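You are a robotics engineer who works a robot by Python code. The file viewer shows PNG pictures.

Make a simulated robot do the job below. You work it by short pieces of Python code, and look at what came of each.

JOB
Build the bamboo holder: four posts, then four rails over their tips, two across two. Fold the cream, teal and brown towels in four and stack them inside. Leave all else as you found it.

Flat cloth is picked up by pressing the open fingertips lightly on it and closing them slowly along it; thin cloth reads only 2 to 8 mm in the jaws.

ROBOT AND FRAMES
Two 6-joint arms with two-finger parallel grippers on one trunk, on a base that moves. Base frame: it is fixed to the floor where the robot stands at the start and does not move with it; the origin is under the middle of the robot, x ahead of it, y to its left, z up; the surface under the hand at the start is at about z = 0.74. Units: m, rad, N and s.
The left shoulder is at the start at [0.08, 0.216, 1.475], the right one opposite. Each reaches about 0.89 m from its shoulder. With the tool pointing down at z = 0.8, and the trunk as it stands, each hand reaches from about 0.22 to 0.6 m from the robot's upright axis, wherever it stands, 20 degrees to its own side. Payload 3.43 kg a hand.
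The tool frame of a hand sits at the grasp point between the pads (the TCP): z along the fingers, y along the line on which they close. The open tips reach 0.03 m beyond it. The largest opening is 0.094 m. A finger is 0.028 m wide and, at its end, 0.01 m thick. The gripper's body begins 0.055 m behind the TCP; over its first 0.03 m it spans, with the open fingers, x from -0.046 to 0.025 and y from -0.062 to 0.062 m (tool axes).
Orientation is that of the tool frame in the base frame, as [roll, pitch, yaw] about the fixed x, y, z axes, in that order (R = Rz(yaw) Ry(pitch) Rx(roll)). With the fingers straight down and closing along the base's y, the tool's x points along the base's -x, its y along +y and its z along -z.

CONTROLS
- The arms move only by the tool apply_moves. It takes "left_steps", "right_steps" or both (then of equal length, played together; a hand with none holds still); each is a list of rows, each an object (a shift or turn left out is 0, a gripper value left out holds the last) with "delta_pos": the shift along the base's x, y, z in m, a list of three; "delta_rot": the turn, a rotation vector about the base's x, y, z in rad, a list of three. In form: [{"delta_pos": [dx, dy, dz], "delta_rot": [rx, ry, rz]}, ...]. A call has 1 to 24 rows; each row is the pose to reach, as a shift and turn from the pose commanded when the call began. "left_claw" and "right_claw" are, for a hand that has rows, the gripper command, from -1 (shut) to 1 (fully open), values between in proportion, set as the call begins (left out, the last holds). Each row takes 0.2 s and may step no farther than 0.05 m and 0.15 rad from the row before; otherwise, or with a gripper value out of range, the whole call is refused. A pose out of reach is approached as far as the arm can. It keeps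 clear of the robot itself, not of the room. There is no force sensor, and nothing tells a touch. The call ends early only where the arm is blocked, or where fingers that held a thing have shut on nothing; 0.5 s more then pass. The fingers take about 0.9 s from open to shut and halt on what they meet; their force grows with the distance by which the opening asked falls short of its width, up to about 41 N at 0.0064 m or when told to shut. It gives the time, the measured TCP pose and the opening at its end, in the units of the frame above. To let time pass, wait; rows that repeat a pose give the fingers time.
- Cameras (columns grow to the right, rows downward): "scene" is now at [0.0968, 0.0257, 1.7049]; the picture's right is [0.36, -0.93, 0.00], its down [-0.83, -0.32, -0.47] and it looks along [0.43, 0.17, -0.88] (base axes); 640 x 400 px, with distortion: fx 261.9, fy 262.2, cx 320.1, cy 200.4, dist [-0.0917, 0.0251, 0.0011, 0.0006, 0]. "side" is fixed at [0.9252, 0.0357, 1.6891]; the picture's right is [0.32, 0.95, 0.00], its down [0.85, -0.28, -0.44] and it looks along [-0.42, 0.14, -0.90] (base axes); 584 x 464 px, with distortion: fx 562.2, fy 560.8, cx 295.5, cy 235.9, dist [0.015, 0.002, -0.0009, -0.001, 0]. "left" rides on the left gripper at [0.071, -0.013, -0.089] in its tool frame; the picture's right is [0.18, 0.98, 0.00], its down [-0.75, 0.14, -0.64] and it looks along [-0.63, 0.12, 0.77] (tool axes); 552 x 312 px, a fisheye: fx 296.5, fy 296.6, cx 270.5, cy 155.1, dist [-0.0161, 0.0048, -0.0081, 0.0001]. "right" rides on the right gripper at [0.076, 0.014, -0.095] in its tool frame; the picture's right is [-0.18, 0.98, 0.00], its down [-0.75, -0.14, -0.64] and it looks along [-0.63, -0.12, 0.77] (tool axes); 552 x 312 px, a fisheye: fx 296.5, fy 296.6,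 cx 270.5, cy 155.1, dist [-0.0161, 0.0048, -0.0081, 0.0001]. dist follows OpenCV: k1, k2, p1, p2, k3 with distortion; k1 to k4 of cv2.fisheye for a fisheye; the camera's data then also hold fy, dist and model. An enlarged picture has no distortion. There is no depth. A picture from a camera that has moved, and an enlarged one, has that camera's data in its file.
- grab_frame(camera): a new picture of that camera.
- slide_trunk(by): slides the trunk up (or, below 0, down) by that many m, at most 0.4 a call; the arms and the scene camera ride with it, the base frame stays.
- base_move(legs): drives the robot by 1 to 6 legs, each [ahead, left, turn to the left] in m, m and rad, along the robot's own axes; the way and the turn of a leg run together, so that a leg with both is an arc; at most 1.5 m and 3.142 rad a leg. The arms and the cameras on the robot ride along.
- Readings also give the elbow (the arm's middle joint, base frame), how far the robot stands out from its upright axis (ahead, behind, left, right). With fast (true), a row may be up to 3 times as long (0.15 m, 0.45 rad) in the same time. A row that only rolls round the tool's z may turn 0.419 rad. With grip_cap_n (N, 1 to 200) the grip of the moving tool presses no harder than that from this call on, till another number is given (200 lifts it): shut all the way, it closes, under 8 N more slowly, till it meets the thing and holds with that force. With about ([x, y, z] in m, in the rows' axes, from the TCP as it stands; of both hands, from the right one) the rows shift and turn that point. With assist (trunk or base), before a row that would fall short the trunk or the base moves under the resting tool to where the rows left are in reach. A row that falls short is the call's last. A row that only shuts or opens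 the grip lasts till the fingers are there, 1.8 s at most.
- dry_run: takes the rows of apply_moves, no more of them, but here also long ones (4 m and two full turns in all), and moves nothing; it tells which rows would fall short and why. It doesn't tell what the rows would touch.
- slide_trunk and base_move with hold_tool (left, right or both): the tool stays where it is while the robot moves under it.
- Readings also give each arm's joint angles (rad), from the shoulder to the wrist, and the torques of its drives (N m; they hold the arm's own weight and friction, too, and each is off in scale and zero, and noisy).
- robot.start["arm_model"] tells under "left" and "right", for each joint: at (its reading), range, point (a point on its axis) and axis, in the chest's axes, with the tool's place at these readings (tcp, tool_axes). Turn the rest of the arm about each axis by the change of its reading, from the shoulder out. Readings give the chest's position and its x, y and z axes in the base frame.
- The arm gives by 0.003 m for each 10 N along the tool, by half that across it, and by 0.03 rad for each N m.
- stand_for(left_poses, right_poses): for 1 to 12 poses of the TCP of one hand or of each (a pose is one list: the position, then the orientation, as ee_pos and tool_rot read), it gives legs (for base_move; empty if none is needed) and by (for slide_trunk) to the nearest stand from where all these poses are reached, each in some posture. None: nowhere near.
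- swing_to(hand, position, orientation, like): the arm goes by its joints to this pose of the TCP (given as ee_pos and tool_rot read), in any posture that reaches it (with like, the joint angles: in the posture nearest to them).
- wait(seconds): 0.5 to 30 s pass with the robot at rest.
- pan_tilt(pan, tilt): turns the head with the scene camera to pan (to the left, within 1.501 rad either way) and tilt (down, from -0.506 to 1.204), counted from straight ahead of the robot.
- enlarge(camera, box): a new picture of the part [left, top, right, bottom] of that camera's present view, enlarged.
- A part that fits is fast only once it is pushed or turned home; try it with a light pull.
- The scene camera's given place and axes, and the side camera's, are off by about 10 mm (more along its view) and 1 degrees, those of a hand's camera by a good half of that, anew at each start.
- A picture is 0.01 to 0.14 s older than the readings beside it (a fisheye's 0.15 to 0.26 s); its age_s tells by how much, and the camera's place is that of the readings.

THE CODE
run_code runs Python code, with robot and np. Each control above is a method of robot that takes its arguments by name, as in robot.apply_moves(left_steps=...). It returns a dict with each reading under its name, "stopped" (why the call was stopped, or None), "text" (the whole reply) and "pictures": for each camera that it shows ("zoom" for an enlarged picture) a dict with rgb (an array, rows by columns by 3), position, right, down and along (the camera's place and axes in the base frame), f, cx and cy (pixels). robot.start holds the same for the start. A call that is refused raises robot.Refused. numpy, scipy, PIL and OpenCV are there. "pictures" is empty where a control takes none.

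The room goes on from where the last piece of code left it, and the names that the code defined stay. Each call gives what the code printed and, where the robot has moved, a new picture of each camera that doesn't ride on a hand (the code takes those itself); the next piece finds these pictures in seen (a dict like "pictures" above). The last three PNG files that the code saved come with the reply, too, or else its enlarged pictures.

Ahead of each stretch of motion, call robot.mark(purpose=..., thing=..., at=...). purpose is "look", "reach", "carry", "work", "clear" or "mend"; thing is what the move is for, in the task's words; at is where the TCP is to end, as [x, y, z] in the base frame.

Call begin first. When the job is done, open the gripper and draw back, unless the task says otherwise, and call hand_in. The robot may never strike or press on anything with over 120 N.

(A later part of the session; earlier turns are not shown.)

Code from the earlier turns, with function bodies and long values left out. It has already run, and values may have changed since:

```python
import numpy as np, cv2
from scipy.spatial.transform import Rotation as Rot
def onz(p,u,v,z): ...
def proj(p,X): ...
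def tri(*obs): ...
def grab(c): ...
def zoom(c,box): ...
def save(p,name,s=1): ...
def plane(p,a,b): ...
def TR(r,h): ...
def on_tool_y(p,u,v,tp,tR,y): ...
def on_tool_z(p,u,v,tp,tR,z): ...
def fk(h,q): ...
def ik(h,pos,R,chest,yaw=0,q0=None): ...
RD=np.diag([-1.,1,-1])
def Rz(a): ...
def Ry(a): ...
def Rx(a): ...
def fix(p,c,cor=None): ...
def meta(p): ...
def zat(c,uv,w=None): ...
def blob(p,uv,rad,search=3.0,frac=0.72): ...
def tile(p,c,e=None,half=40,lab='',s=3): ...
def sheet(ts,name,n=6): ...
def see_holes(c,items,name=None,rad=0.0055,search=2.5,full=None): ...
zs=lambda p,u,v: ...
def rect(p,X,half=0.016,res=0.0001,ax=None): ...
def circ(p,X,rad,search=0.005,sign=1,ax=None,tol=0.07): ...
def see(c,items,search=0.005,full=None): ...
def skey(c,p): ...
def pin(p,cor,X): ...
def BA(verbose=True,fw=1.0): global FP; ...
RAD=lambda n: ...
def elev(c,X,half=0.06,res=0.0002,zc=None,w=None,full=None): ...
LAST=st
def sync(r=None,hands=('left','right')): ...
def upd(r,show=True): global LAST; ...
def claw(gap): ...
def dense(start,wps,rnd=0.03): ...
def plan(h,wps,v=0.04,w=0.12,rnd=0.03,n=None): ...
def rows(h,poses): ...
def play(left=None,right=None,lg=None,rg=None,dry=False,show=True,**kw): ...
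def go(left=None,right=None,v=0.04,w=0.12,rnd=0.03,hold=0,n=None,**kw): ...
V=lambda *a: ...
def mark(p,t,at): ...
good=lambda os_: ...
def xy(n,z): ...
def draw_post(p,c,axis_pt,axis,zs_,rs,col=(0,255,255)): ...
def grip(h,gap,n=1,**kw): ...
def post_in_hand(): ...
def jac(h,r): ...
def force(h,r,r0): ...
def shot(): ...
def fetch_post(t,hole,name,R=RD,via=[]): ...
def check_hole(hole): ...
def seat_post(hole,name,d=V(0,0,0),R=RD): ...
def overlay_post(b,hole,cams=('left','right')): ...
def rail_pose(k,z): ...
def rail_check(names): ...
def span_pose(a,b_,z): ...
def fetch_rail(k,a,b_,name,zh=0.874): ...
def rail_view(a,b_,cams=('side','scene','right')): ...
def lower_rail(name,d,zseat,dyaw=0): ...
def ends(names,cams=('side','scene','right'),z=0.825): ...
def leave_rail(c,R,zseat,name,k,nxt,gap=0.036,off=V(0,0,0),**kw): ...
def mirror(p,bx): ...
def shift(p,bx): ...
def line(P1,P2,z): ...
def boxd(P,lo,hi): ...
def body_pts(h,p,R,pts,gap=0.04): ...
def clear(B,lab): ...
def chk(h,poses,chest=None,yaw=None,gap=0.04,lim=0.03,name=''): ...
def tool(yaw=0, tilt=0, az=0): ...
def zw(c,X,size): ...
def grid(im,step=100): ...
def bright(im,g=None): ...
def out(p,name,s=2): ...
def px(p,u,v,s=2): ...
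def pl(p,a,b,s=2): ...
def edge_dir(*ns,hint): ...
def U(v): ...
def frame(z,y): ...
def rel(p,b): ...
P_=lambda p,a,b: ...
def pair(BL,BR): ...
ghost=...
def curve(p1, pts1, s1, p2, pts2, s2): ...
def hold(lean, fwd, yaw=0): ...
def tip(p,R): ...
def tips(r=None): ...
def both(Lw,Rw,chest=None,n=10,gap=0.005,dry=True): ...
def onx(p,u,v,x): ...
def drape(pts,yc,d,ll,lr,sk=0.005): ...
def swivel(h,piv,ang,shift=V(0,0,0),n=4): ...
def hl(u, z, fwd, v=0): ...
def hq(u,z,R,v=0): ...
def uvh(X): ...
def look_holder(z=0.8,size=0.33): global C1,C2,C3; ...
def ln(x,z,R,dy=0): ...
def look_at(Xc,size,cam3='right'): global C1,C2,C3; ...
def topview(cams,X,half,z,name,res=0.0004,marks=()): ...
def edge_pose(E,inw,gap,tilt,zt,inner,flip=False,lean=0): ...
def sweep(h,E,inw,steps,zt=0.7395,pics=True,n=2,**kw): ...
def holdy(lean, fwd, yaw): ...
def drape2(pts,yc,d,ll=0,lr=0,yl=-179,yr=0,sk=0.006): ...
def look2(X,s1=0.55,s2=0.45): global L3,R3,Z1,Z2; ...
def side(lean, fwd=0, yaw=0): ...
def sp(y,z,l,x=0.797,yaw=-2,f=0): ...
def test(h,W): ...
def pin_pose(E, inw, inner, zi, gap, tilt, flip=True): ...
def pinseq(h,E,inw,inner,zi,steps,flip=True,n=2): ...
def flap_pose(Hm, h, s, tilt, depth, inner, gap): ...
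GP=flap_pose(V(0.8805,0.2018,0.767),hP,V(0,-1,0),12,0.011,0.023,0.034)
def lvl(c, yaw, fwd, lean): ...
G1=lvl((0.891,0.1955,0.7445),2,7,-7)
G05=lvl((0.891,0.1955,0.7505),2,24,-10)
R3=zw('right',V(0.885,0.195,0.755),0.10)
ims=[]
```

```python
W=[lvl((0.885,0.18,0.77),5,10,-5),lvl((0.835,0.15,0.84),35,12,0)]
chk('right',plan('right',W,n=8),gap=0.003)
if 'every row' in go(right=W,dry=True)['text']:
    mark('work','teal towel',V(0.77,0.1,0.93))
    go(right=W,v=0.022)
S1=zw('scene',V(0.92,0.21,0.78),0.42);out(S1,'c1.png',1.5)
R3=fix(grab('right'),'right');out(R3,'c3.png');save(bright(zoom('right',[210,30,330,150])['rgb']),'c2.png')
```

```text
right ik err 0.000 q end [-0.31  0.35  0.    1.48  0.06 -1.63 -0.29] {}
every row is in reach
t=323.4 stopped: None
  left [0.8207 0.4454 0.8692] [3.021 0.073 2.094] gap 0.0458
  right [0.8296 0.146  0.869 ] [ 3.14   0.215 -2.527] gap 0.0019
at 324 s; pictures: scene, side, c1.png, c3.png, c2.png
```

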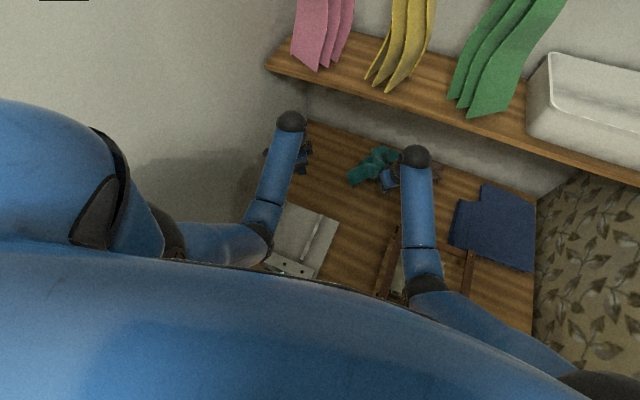

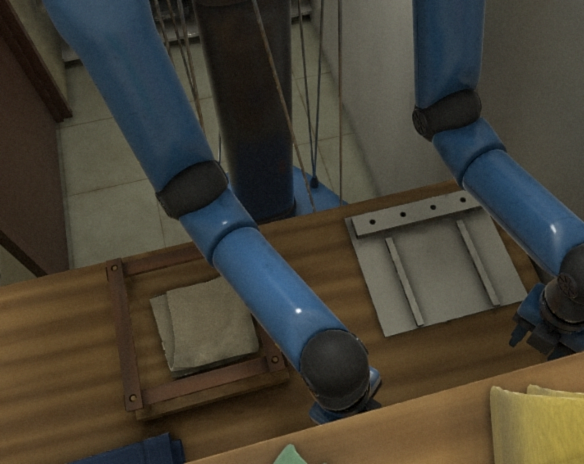

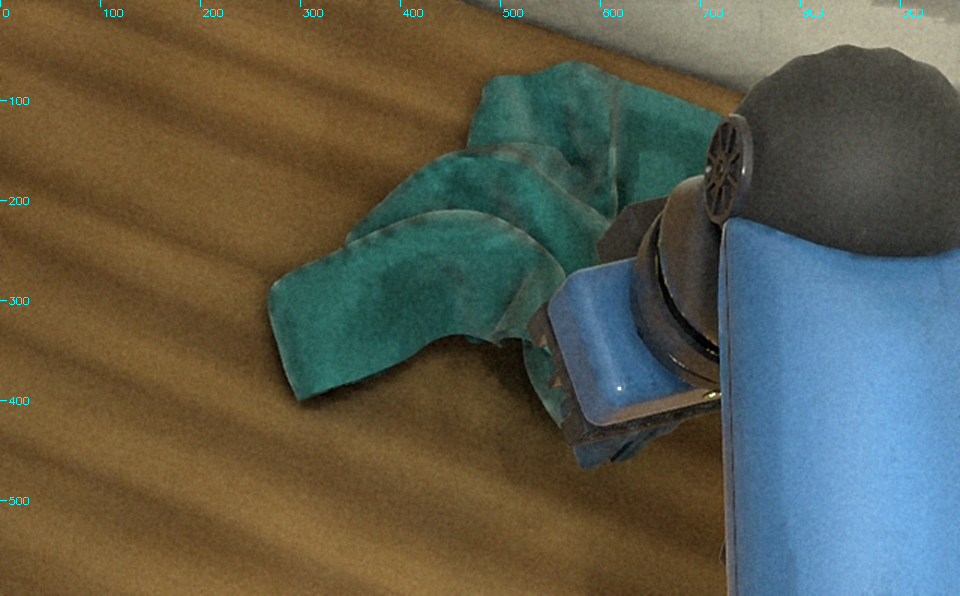

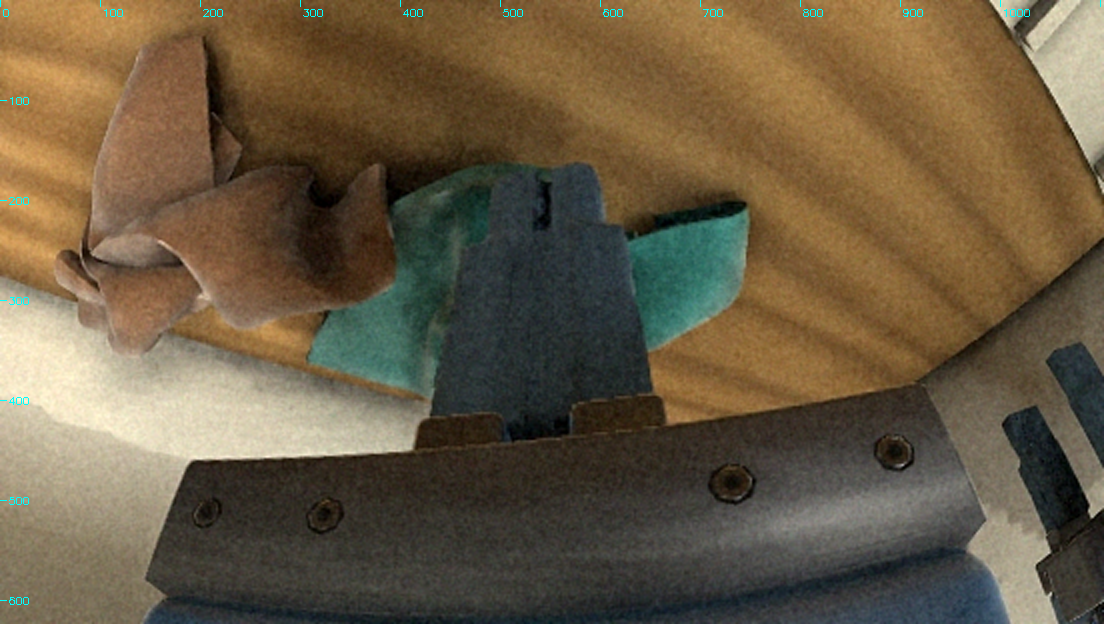

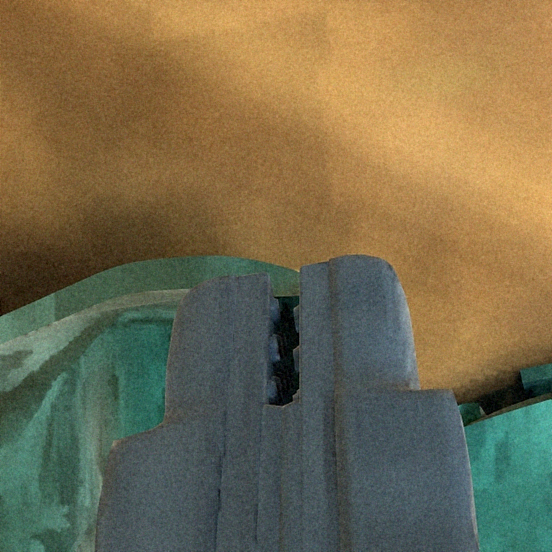

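```python
W=[tip((0.795,0.075,0.905),tool(60,16,0)),tip((0.778,0.015,0.91),tool(72,16,0))]
chk('right',plan('right',W,n=8),gap=0.003)
if 'every row' in go(right=W,dry=True)['text']:
    go(right=W,v=0.022)
S1=zw('scene',V(0.90,0.18,0.78),0.45);out(S1,'c1.png',1.5)
R3=fix(grab('right'),'right');out(R3,'c3.png');S2=zw('side',V(0.82,0.15,0.8),0.4);out(S2,'c2.png',1.5)
```

```text
right ik err 0.000 q end [-0.11  0.13  0.    2.01 -0.03 -1.86 -1.17] {}
every row is in reach
t=325.7 stopped: None
  left [0.8206 0.4454 0.8692] [3.021 0.073 2.094] gap 0.0458
  right [0.7692 0.0152 0.9383] [-2.873  0.091 -1.871] gap 0.0019
at 326 s; pictures: scene, side, c1.png, c3.png, c2.png
```

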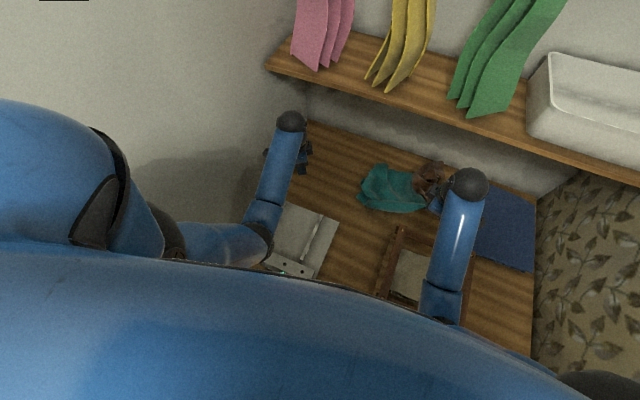

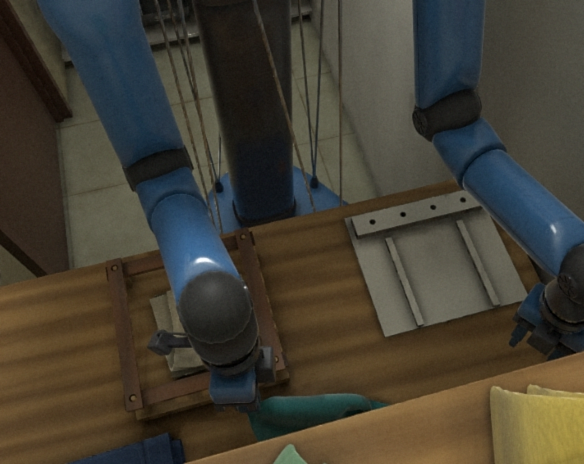

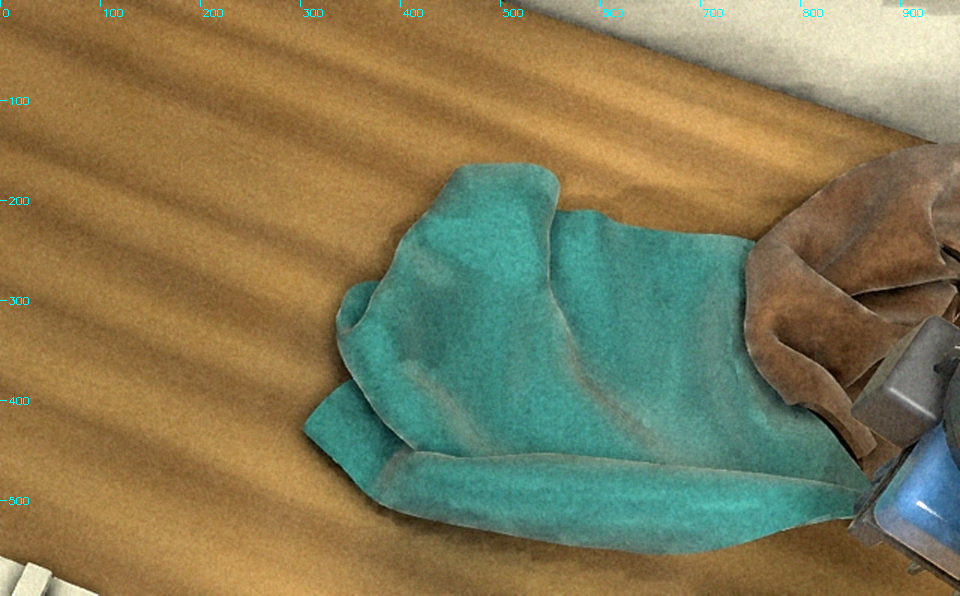

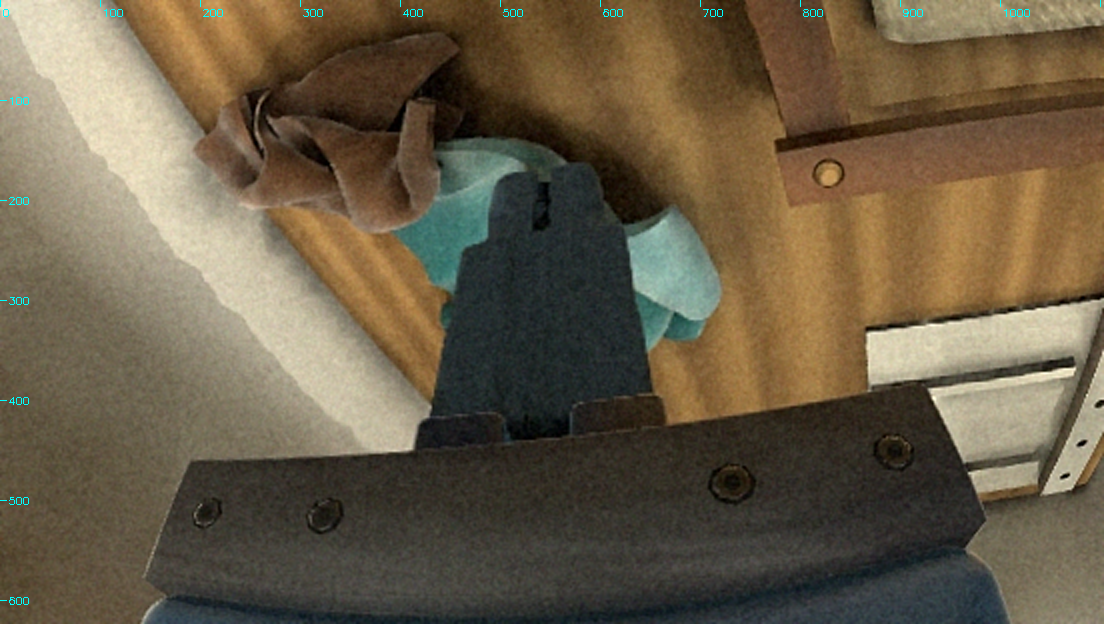

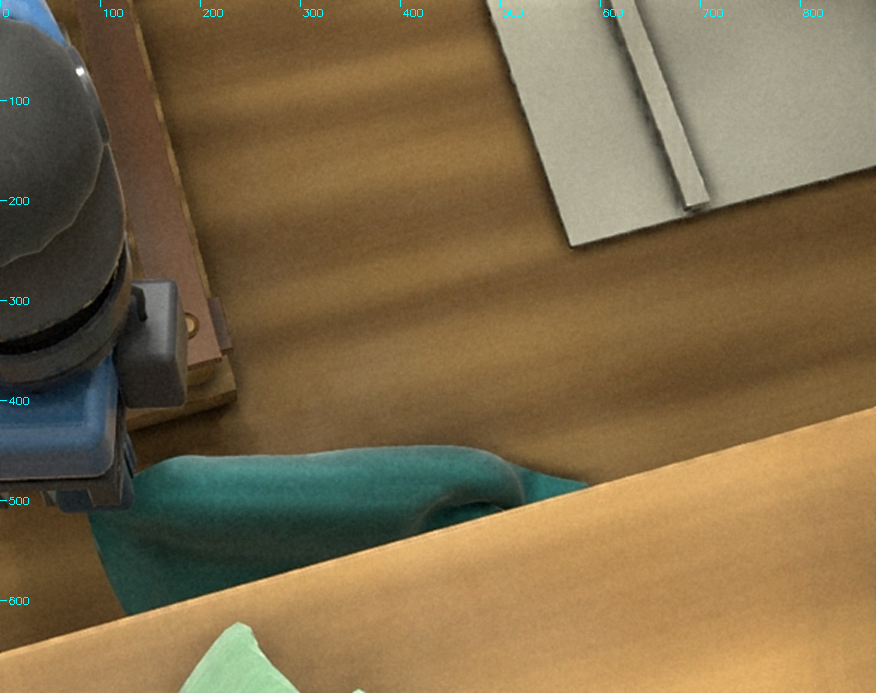

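```python
Qe=onz(*px(S1,303,428,1.5),0.745);print(Qe,np.linalg.norm(Qe-tips()['right']))
T1=zw('scene',Qe+V(0.01,-0.03,0),0.24);out(T1,'c1.png',2)
T3=zw('right',Qe+V(-0.01,-0.05,0),0.16);out(T3,'c3.png',1.5)
T2=fix(grab('left'),'left');out(T2,'c2.png')
```

```text
[0.829  0.2377 0.745 ] 0.281281444912208
at 326 s; pictures: c1.png, c3.png, c2.png
```

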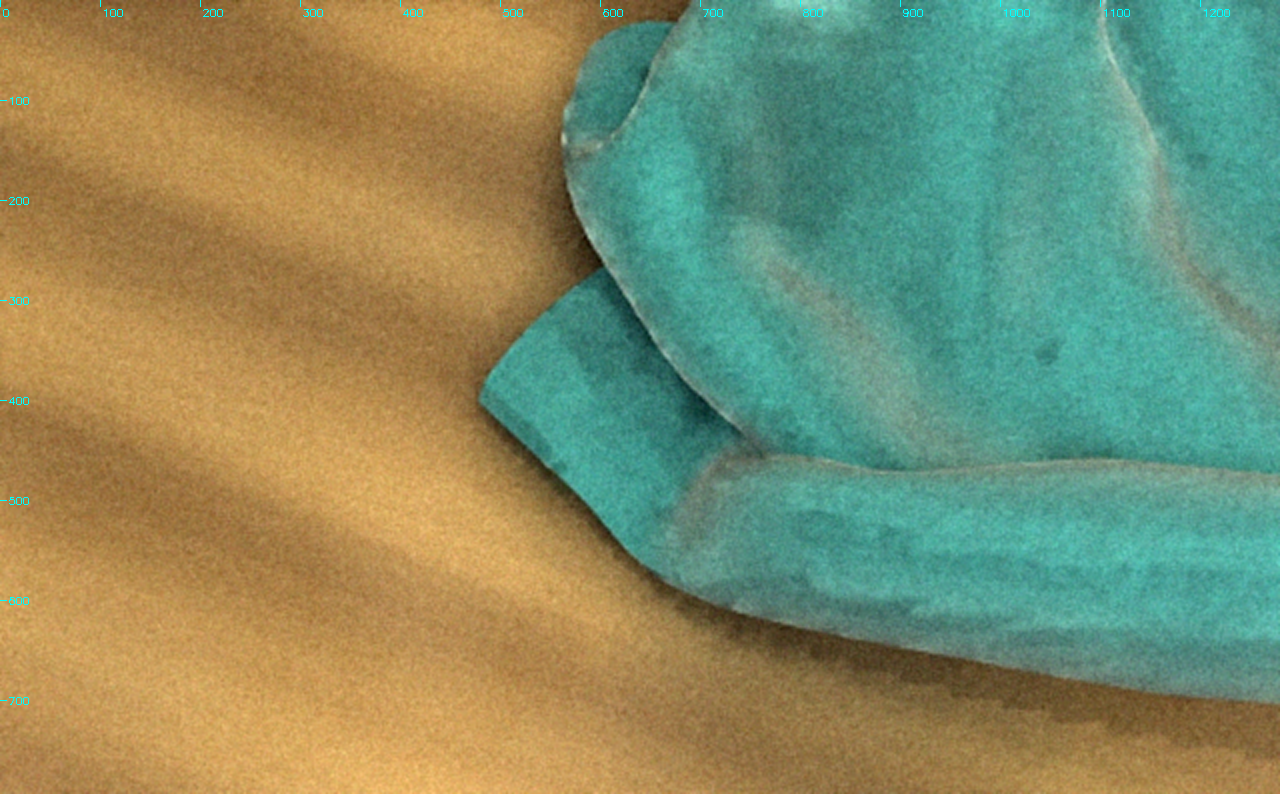

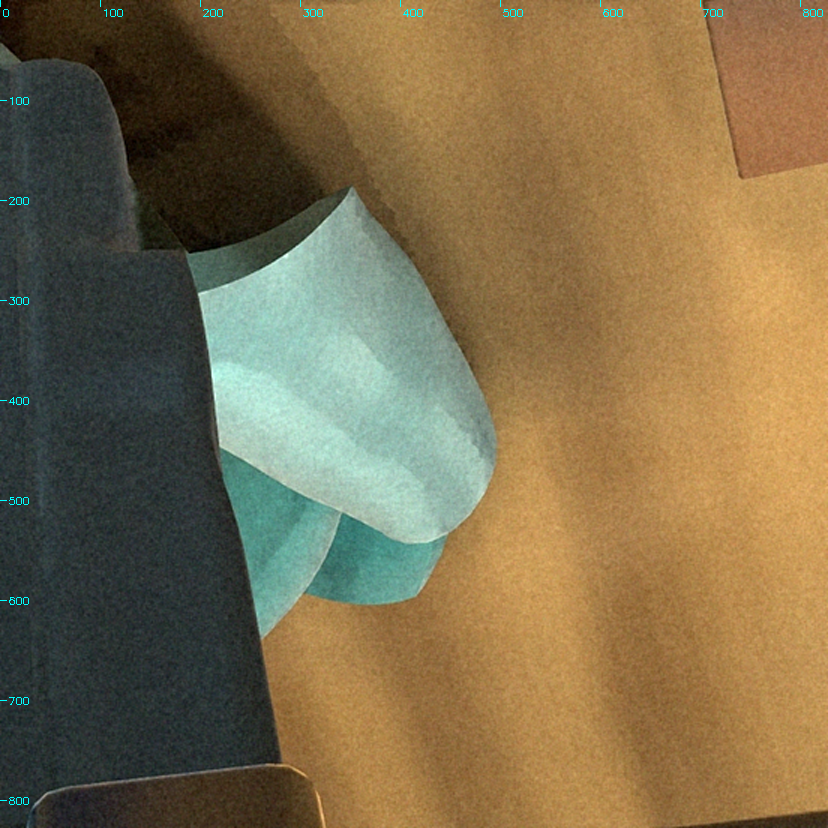

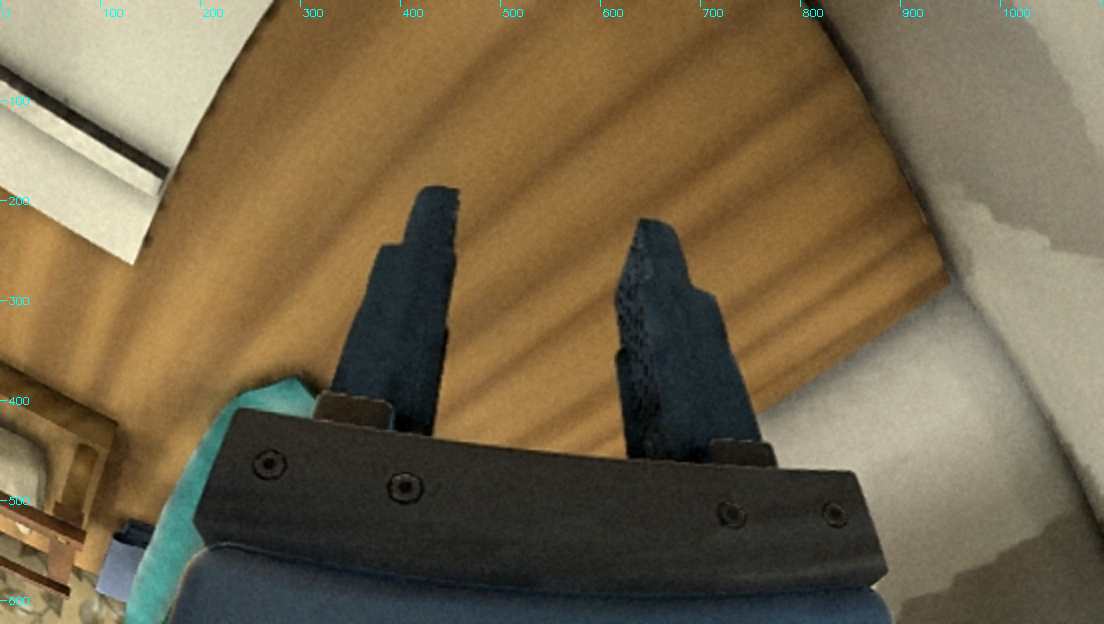

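```python
Q=onz(*px(T1,480,400),0.745);Qh=onz(*px(T1,600,515),0.745);Qs=onz(*px(T1,560,305),0.745);print(Q,U(Qh-Q),U(Qs-Q),tri(px(T1,480,400),px(T2,297,377)))
hQ=U(Qh-Q);iQ=V(-hQ[1],hQ[0],0);print(iQ)
EQ=Q*V(1,1,0)+0.013*hQ
GQ=edge_pose(EQ,iQ,0.044,2.5,0.739,0.035);print(Rot.from_matrix(GQ[1]@RD.T).as_euler('xyz',degrees=True))
Lw=[(GQ[0]+V(0,0.03,0.07),GQ[1]),(GQ[0]+V(0,0.004,0.03),GQ[1])]
Rw=[tip((0.775,0.022,0.885),tool(72,16,0))]
ok=both(Lw,Rw,gap=0.044)
pair(chk('left',[GQ],gap=0.044),chk('right',Rw))
```

```text
[0.8281 0.2368 0.745 ] [-0.4929 -0.8701 -0.    ] [ 0.9446 -0.3283 -0.    ] (array([0.8265, 0.2369, 0.7466]), [0.0007, 0.0007])
[ 0.8701 -0.4929  0.    ]
[   2.5       0.     -119.5289]
 left ik err 0.000 q end [-0.35  0.46  0.    1.11  0.01 -1.53 -1.72] {}
 right ik err 0.000 q end [-0.13  0.1   0.    1.97 -0.03 -1.79 -1.15] {}
  arms apart 0.126 at 9
every row is in reach
 left ik err 0.000 q end [-0.36  0.48  0.    0.98  0.01 -1.42 -1.72] {'table': (0.019, 'finger')}
 right ik err 0.000 q end [-0.13  0.1   0.    1.97 -0.03 -1.79 -1.15] {}
  arms apart 0.12 at 0
at 326 s; pictures: scene, side
```

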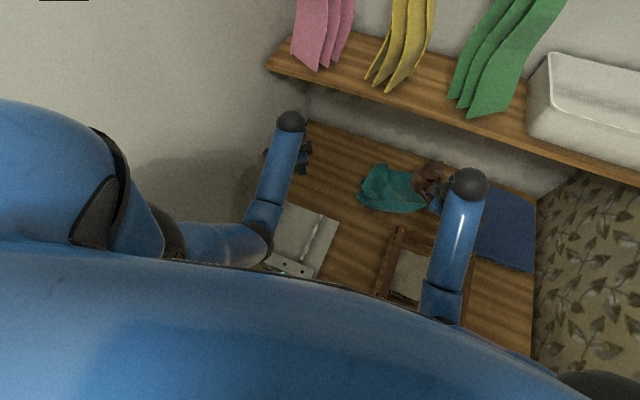

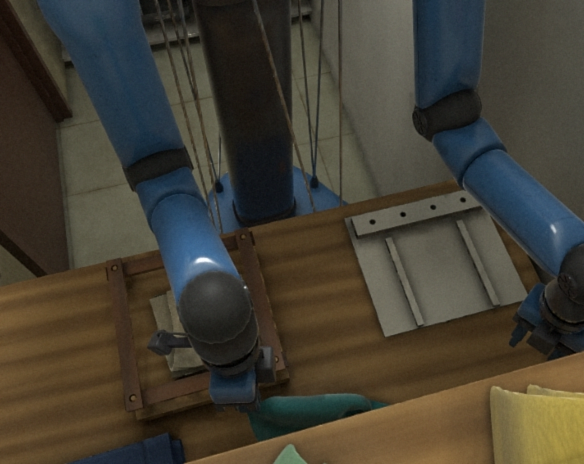

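```python
mark('reach','teal towel',GQ[0])
go(left=Lw,right=Rw,lg=0.044)
L3=fix(grab('left'),'left');out(ghost(L3,'left',GQ[0],GQ[1],0.044),'c3.png')
T2=zw('left',Q+V(0.0,-0.025,0),0.12);out(T2,'c2.png',1.5)
T3=zw('right',Q+V(-0.01,-0.06,0),0.2);out(T3,'c1.png',1.5)
```

```text
t=328.9 stopped: None
  left [0.8321 0.2237 0.7995] [3.095 0.004 1.058] gap 0.0428
  right [0.7669 0.0224 0.913 ] [-2.873  0.089 -1.873] gap 0.0019
at 329 s; pictures: scene, side, c3.png, c2.png, c1.png
```

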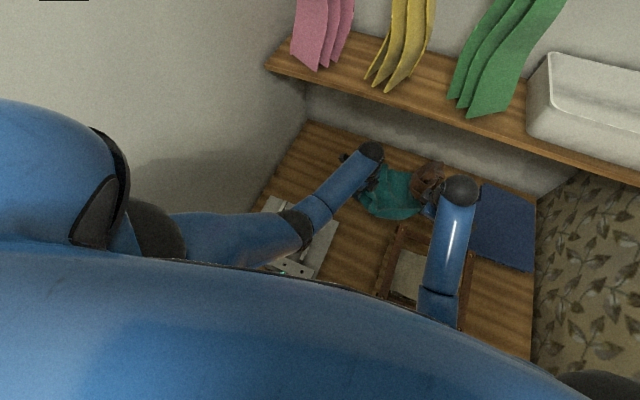

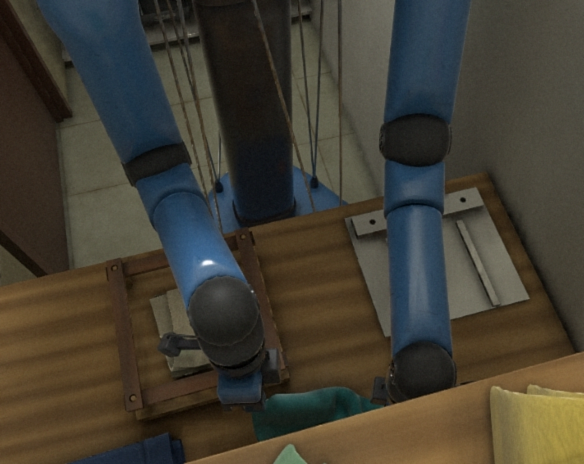

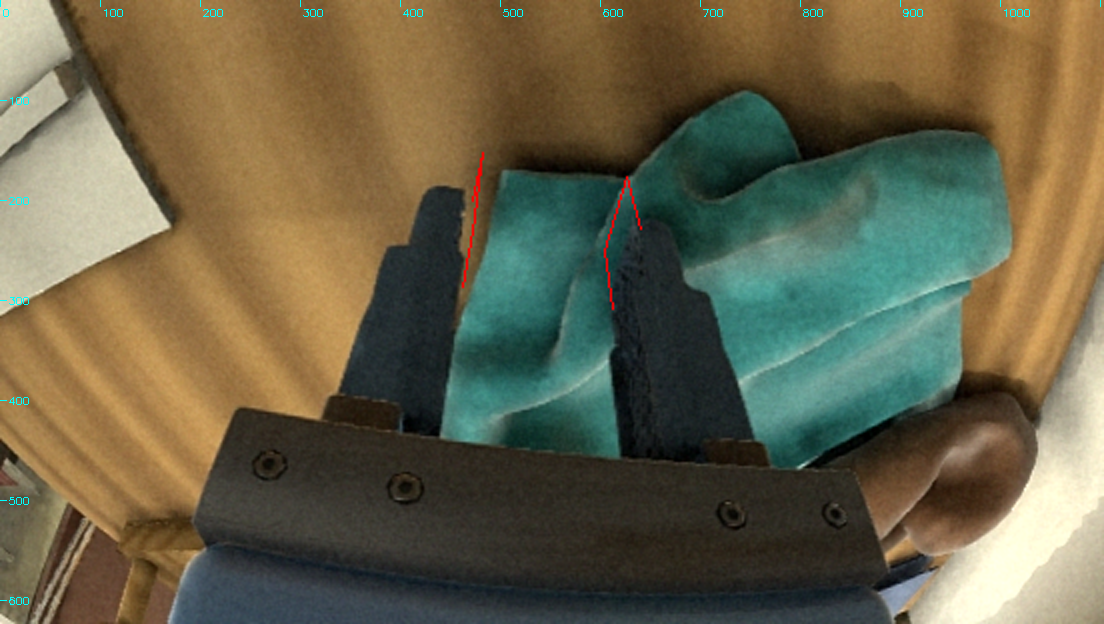

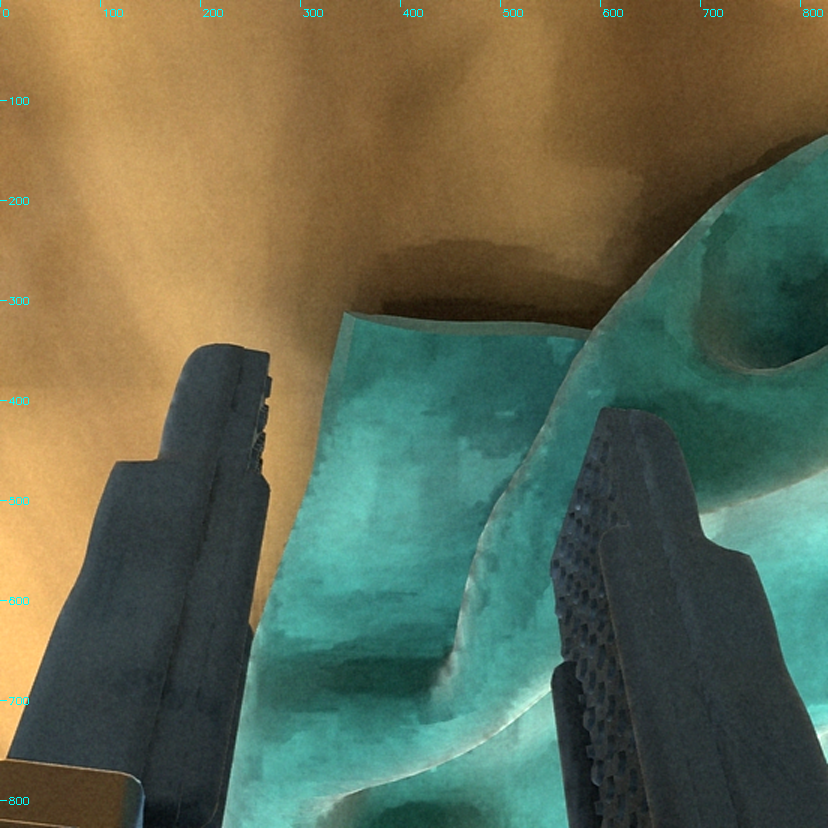

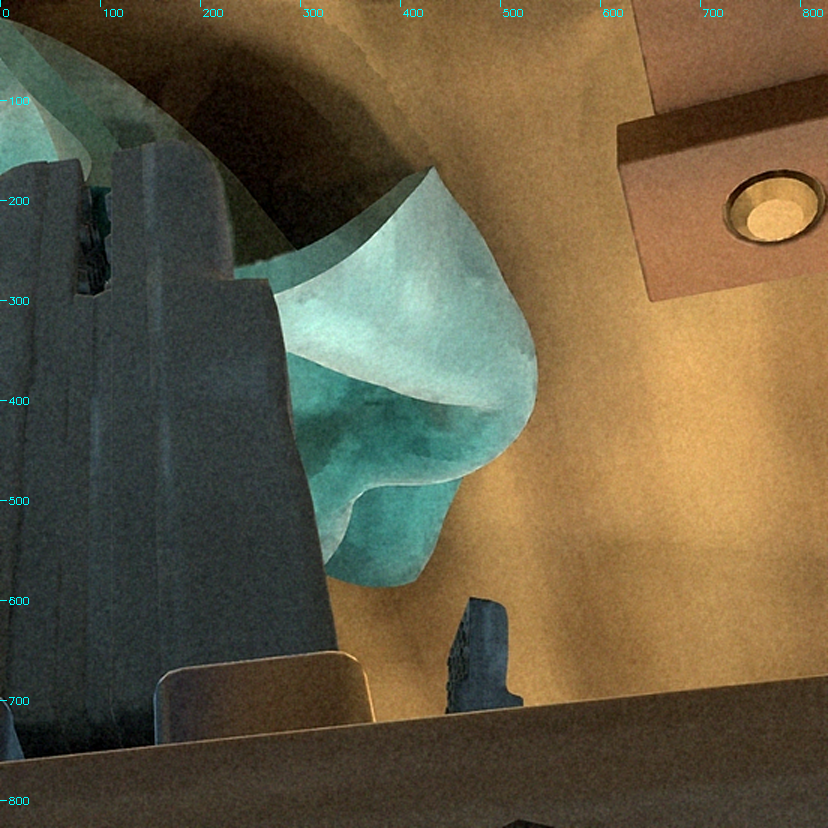

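```python
Qn=tri(px(T2,345,313,1.5),px(T1,480,400));print(Qn,proj(T3,Qn[0])*1.5)
X=onz(*px(T3,433,168,1.5),0.745);print(X,np.linalg.norm(X-tips()['right']))
S2=zw('side',V(0.80,0.13,0.8),0.3);out(S2,'c2.png',1.5)
S1=zw('scene',V(0.82,0.13,0.8),0.3);out(S1,'c1.png',1.5)
for q in [(320,430),(290,540),(255,635)]: print(onz(*px(T2,*q,1.5),0.746))
for q in [(590,330),(500,500),(455,640)]: print('fold',onz(*px(T2,*q,1.5),0.76))
```

```text
(array([0.8264, 0.2373, 0.7474]), [0.0006, 0.0006]) [422.7633 576.5314]
[0.779  0.1058 0.745 ] 0.1622855356530986
[0.8148 0.2198 0.746 ]
[0.8017 0.2011 0.746 ]
[0.7871 0.1831 0.746 ]
fold [0.8589 0.2299 0.76  ]
fold [0.8393 0.2067 0.76  ]
fold [0.824  0.1814 0.76  ]
at 329 s; pictures: c2.png, c1.png
```

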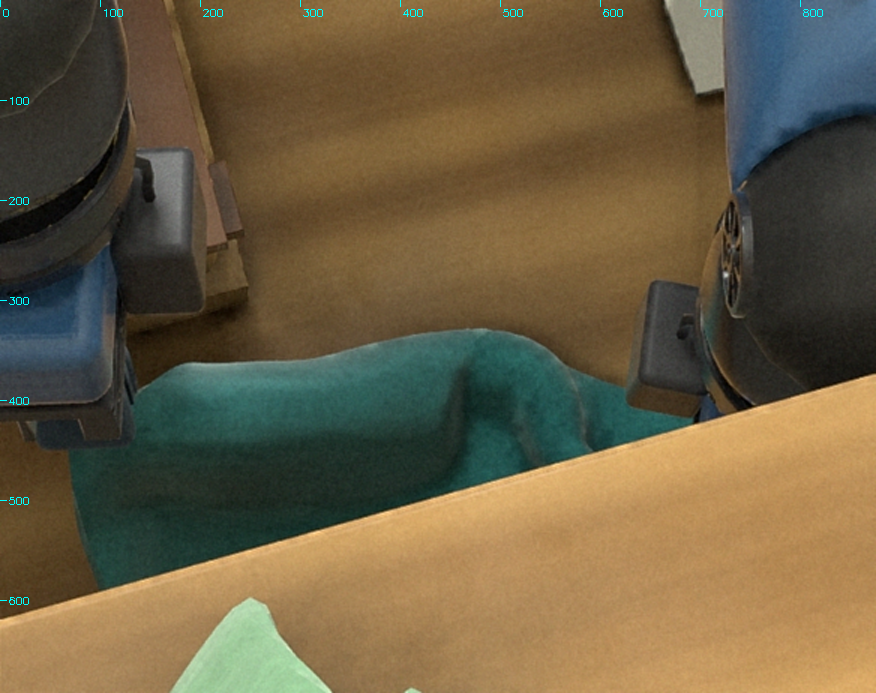

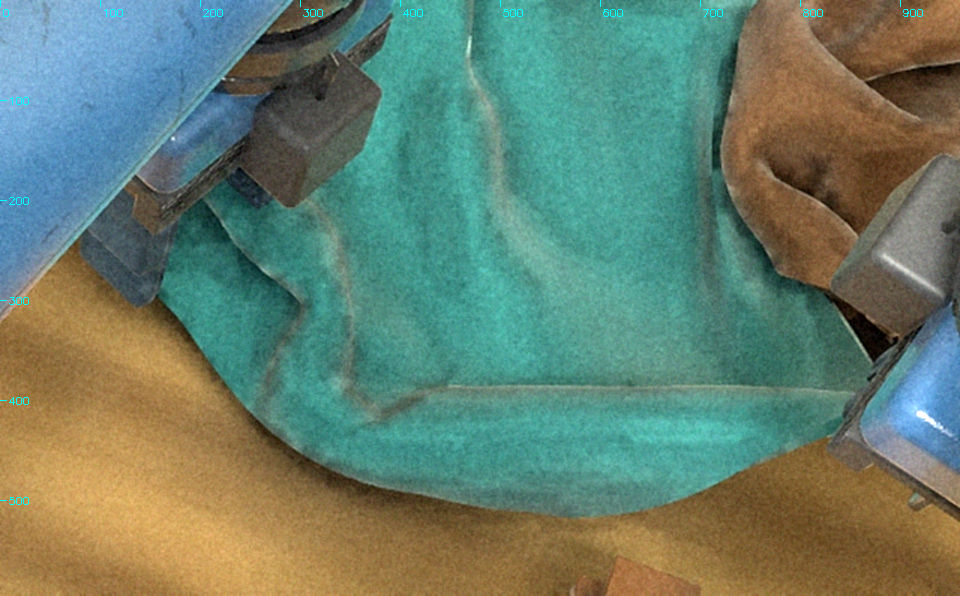

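```python
hQ=U(V(-0.55,-0.835,0));iQ=V(-hQ[1],hQ[0],0);EQ=V(0.8264,0.2373,0)+0.0135*hQ
GQ=edge_pose(EQ,iQ,0.036,2.5,0.7388,0.028)
go(left=[GQ],lg=0.036,n=4,show=False);print(np.array(LAST['left_ee_pos'])-GQ[0]);im0=bright(zoom('left',[200,30,350,180])['rgb'])
sweep('left',EQ,iQ,[(0.020,3.5,0.020)],zt=0.7388,pics=False,n=3);im1=bright(zoom('left',[200,30,350,180])['rgb'])
save(np.hstack([im0,im1]),'c3.png')
```

```text
[0.0028 0.0012 0.0079]
0.02 0.0211 [ 0.0049 -0.0012  0.0081]
at 331 s; pictures: scene, side, c3.png
```

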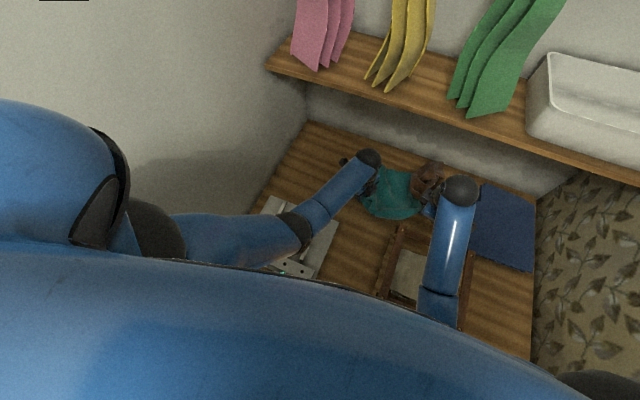

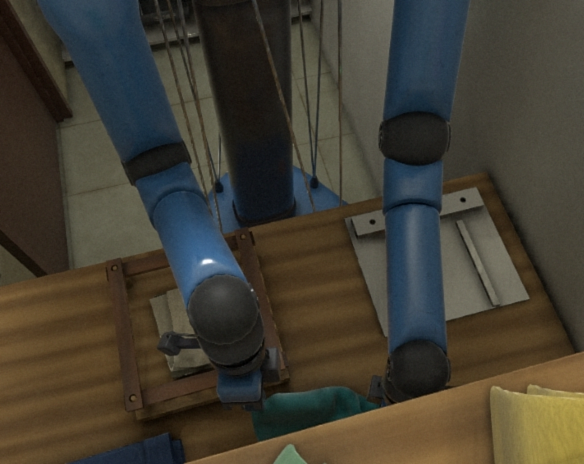

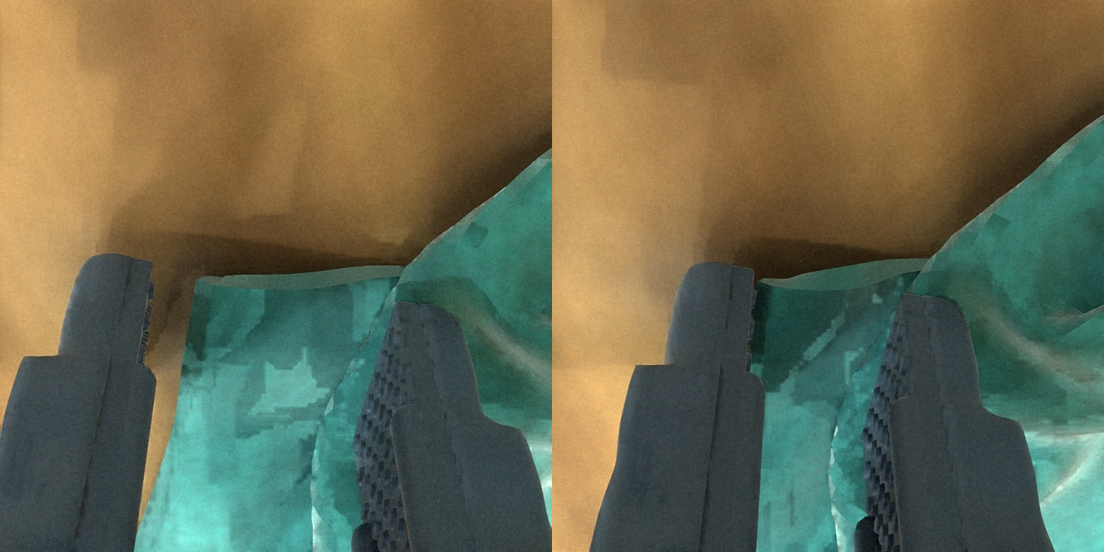

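```python
mark('mend','teal towel',GQ[0])
G0=edge_pose(EQ,iQ,0.036,2.5,0.757,0.024);G1=edge_pose(EQ,iQ,0.036,2.5,0.766,0.010)
go(left=[G0,G1],lg=0.036,n=4,rnd=0.005)
T2=zw('left',Q+V(0.0,-0.02,0),0.10);out(T2,'c2.png',1.5)
S1=zw('scene',V(0.84,0.21,0.76),0.2);out(S1,'c1.png',1.5)
```

```text
t=331.9 stopped: None
  left [0.811  0.2311 0.7965] [3.094 0.004 0.986] gap 0.0361
  right [0.7666 0.0223 0.9134] [-2.873  0.089 -1.874] gap 0.0019
at 332 s; pictures: scene, side, c2.png, c1.png
```

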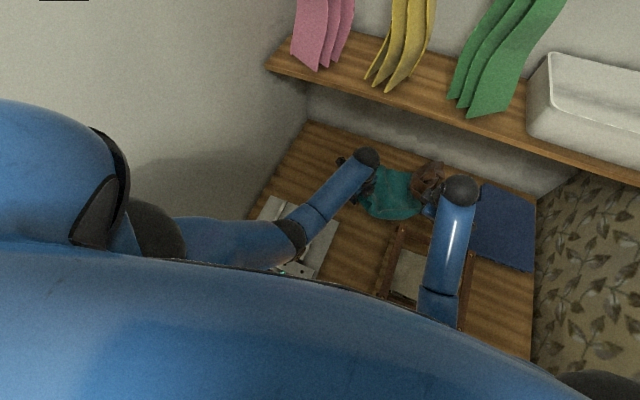

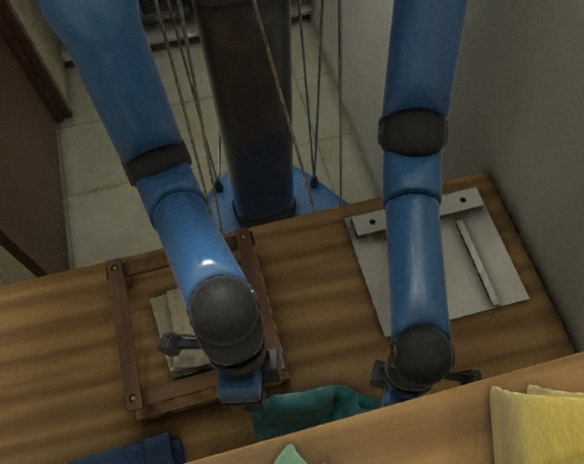

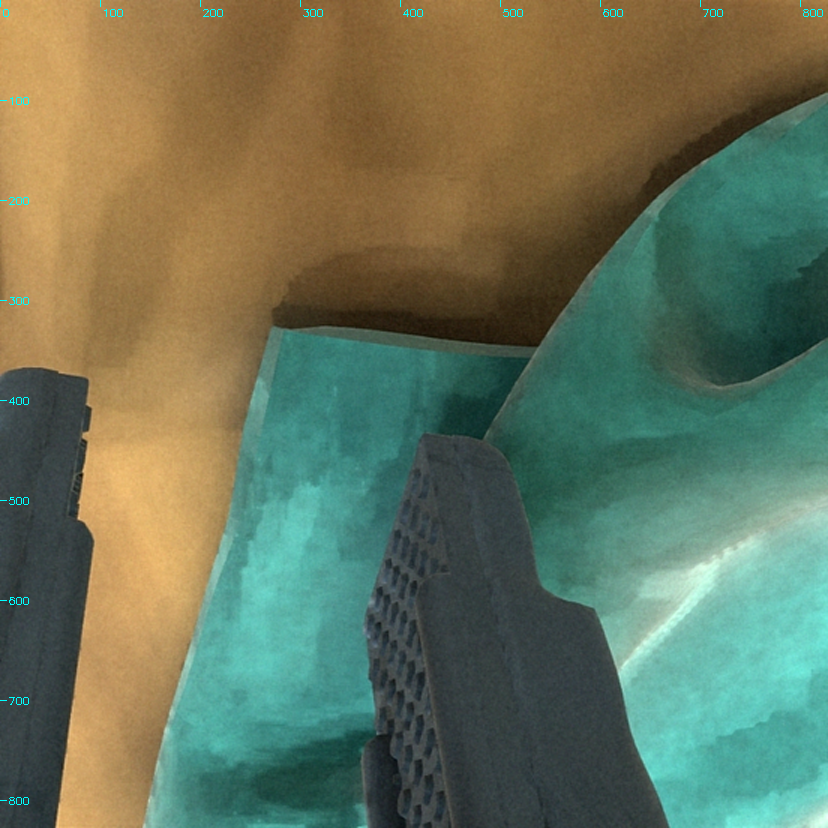

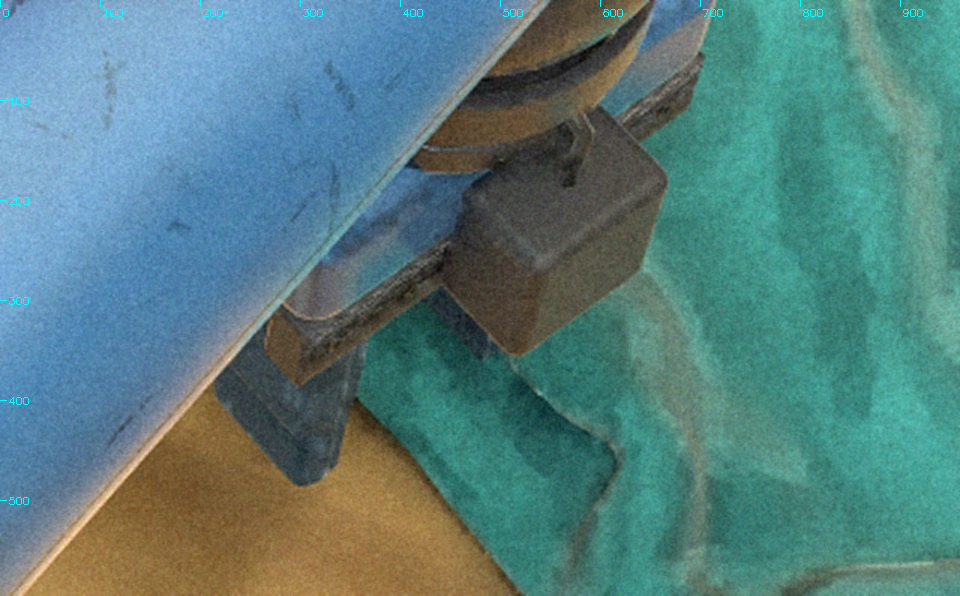

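```python
Qn=onz(*px(T2,272,326,1.5),0.7465);Hn=onz(*px(T2,222,540,1.5),0.7465);hQ=U(Hn-Qn);iQ=V(-hQ[1],hQ[0],0);print(Qn,hQ)
for p,q,z in [(T2,(540,345),0.752),(T2,(487,438),0.752),(S1,(515,365),0.755),(S1,(615,445),0.755)]:
    X=onz(*px(p,*q,1.5),z)-Qn;print('lip along %.3f in %.3f'%(X@hQ,X@iQ))
EQ=Qn*V(1,1,0)+0.0135*hQ
W=[edge_pose(EQ,iQ,0.036,5,0.745,0.008),edge_pose(EQ,iQ,0.036,5,0.7445,0.029)]
go(left=W,v=0.008,rnd=0.003)
T2=zw('left',Q+V(0.0,-0.02,0),0.10);out(T2,'c2.png',1.5)
```

```text
[0.8203 0.2403 0.7465] [-0.5624 -0.8269  0.    ]
lip along -0.006 in 0.031
lip along 0.008 in 0.029
lip along 0.027 in 0.030
lip along 0.053 in 0.035
t=333.7 stopped: None
  left [0.8194 0.2248 0.7758] [3.054 0.004 0.977] gap 0.036
  right [0.7665 0.0224 0.9133] [-2.873  0.089 -1.874] gap 0.0019
at 334 s; pictures: scene, side, c2.png
```

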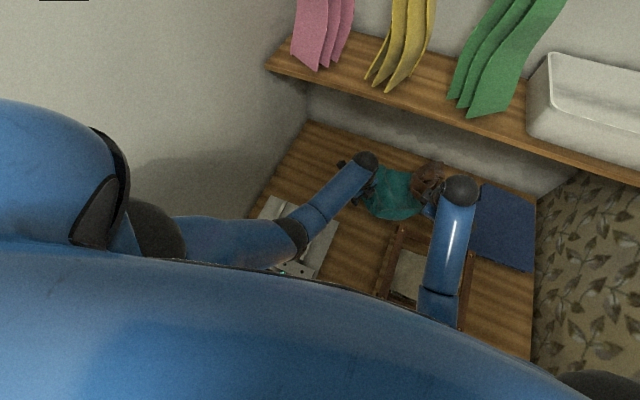

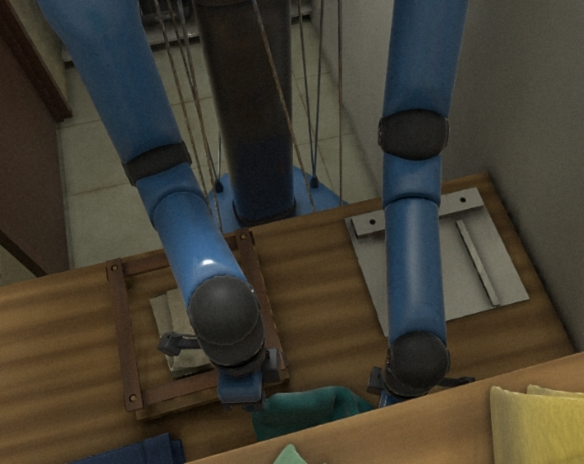

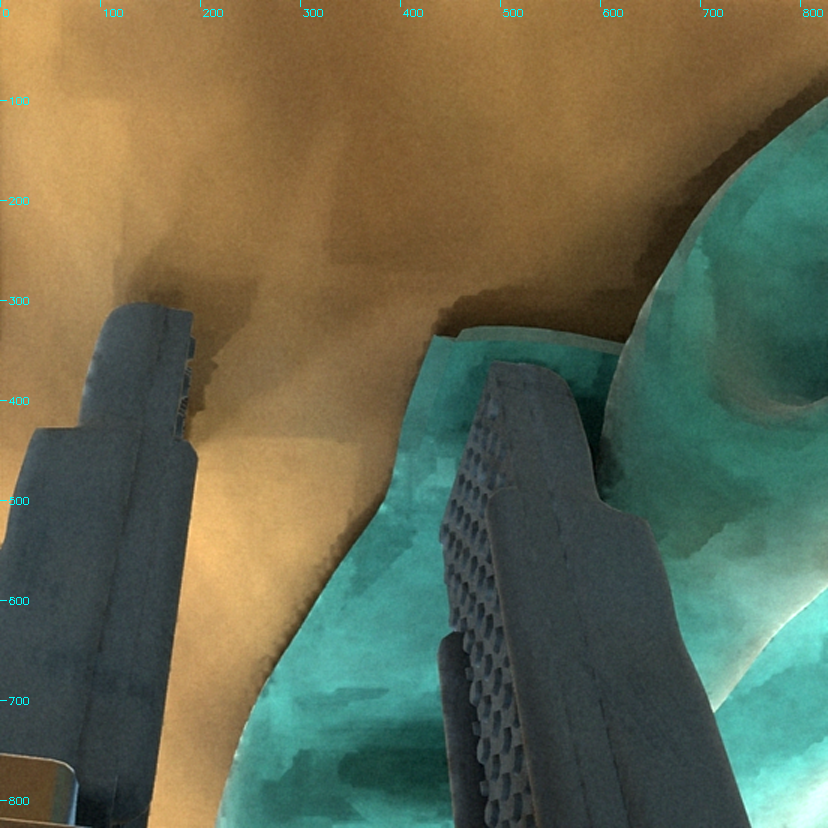

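```python
W=[edge_pose(EQ,iQ,0.036,5,0.7435,0.024),edge_pose(EQ,iQ,0.036,5,0.7432,-0.018),edge_pose(EQ,iQ,0.036,4,0.760,-0.016),edge_pose(EQ,iQ,0.036,3,0.760,0.002)]
go(left=W,v=0.012,rnd=0.004)
T2=zw('left',Q+V(-0.02,-0.005,0),0.12);out(T2,'c2.png',1.5)
```

```text
t=335.6 stopped: None
  left [0.798  0.2393 0.7903] [3.084 0.004 0.977] gap 0.0361
  right [0.767  0.0223 0.913 ] [-2.873  0.089 -1.874] gap 0.0019
at 336 s; pictures: scene, side, c2.png
```

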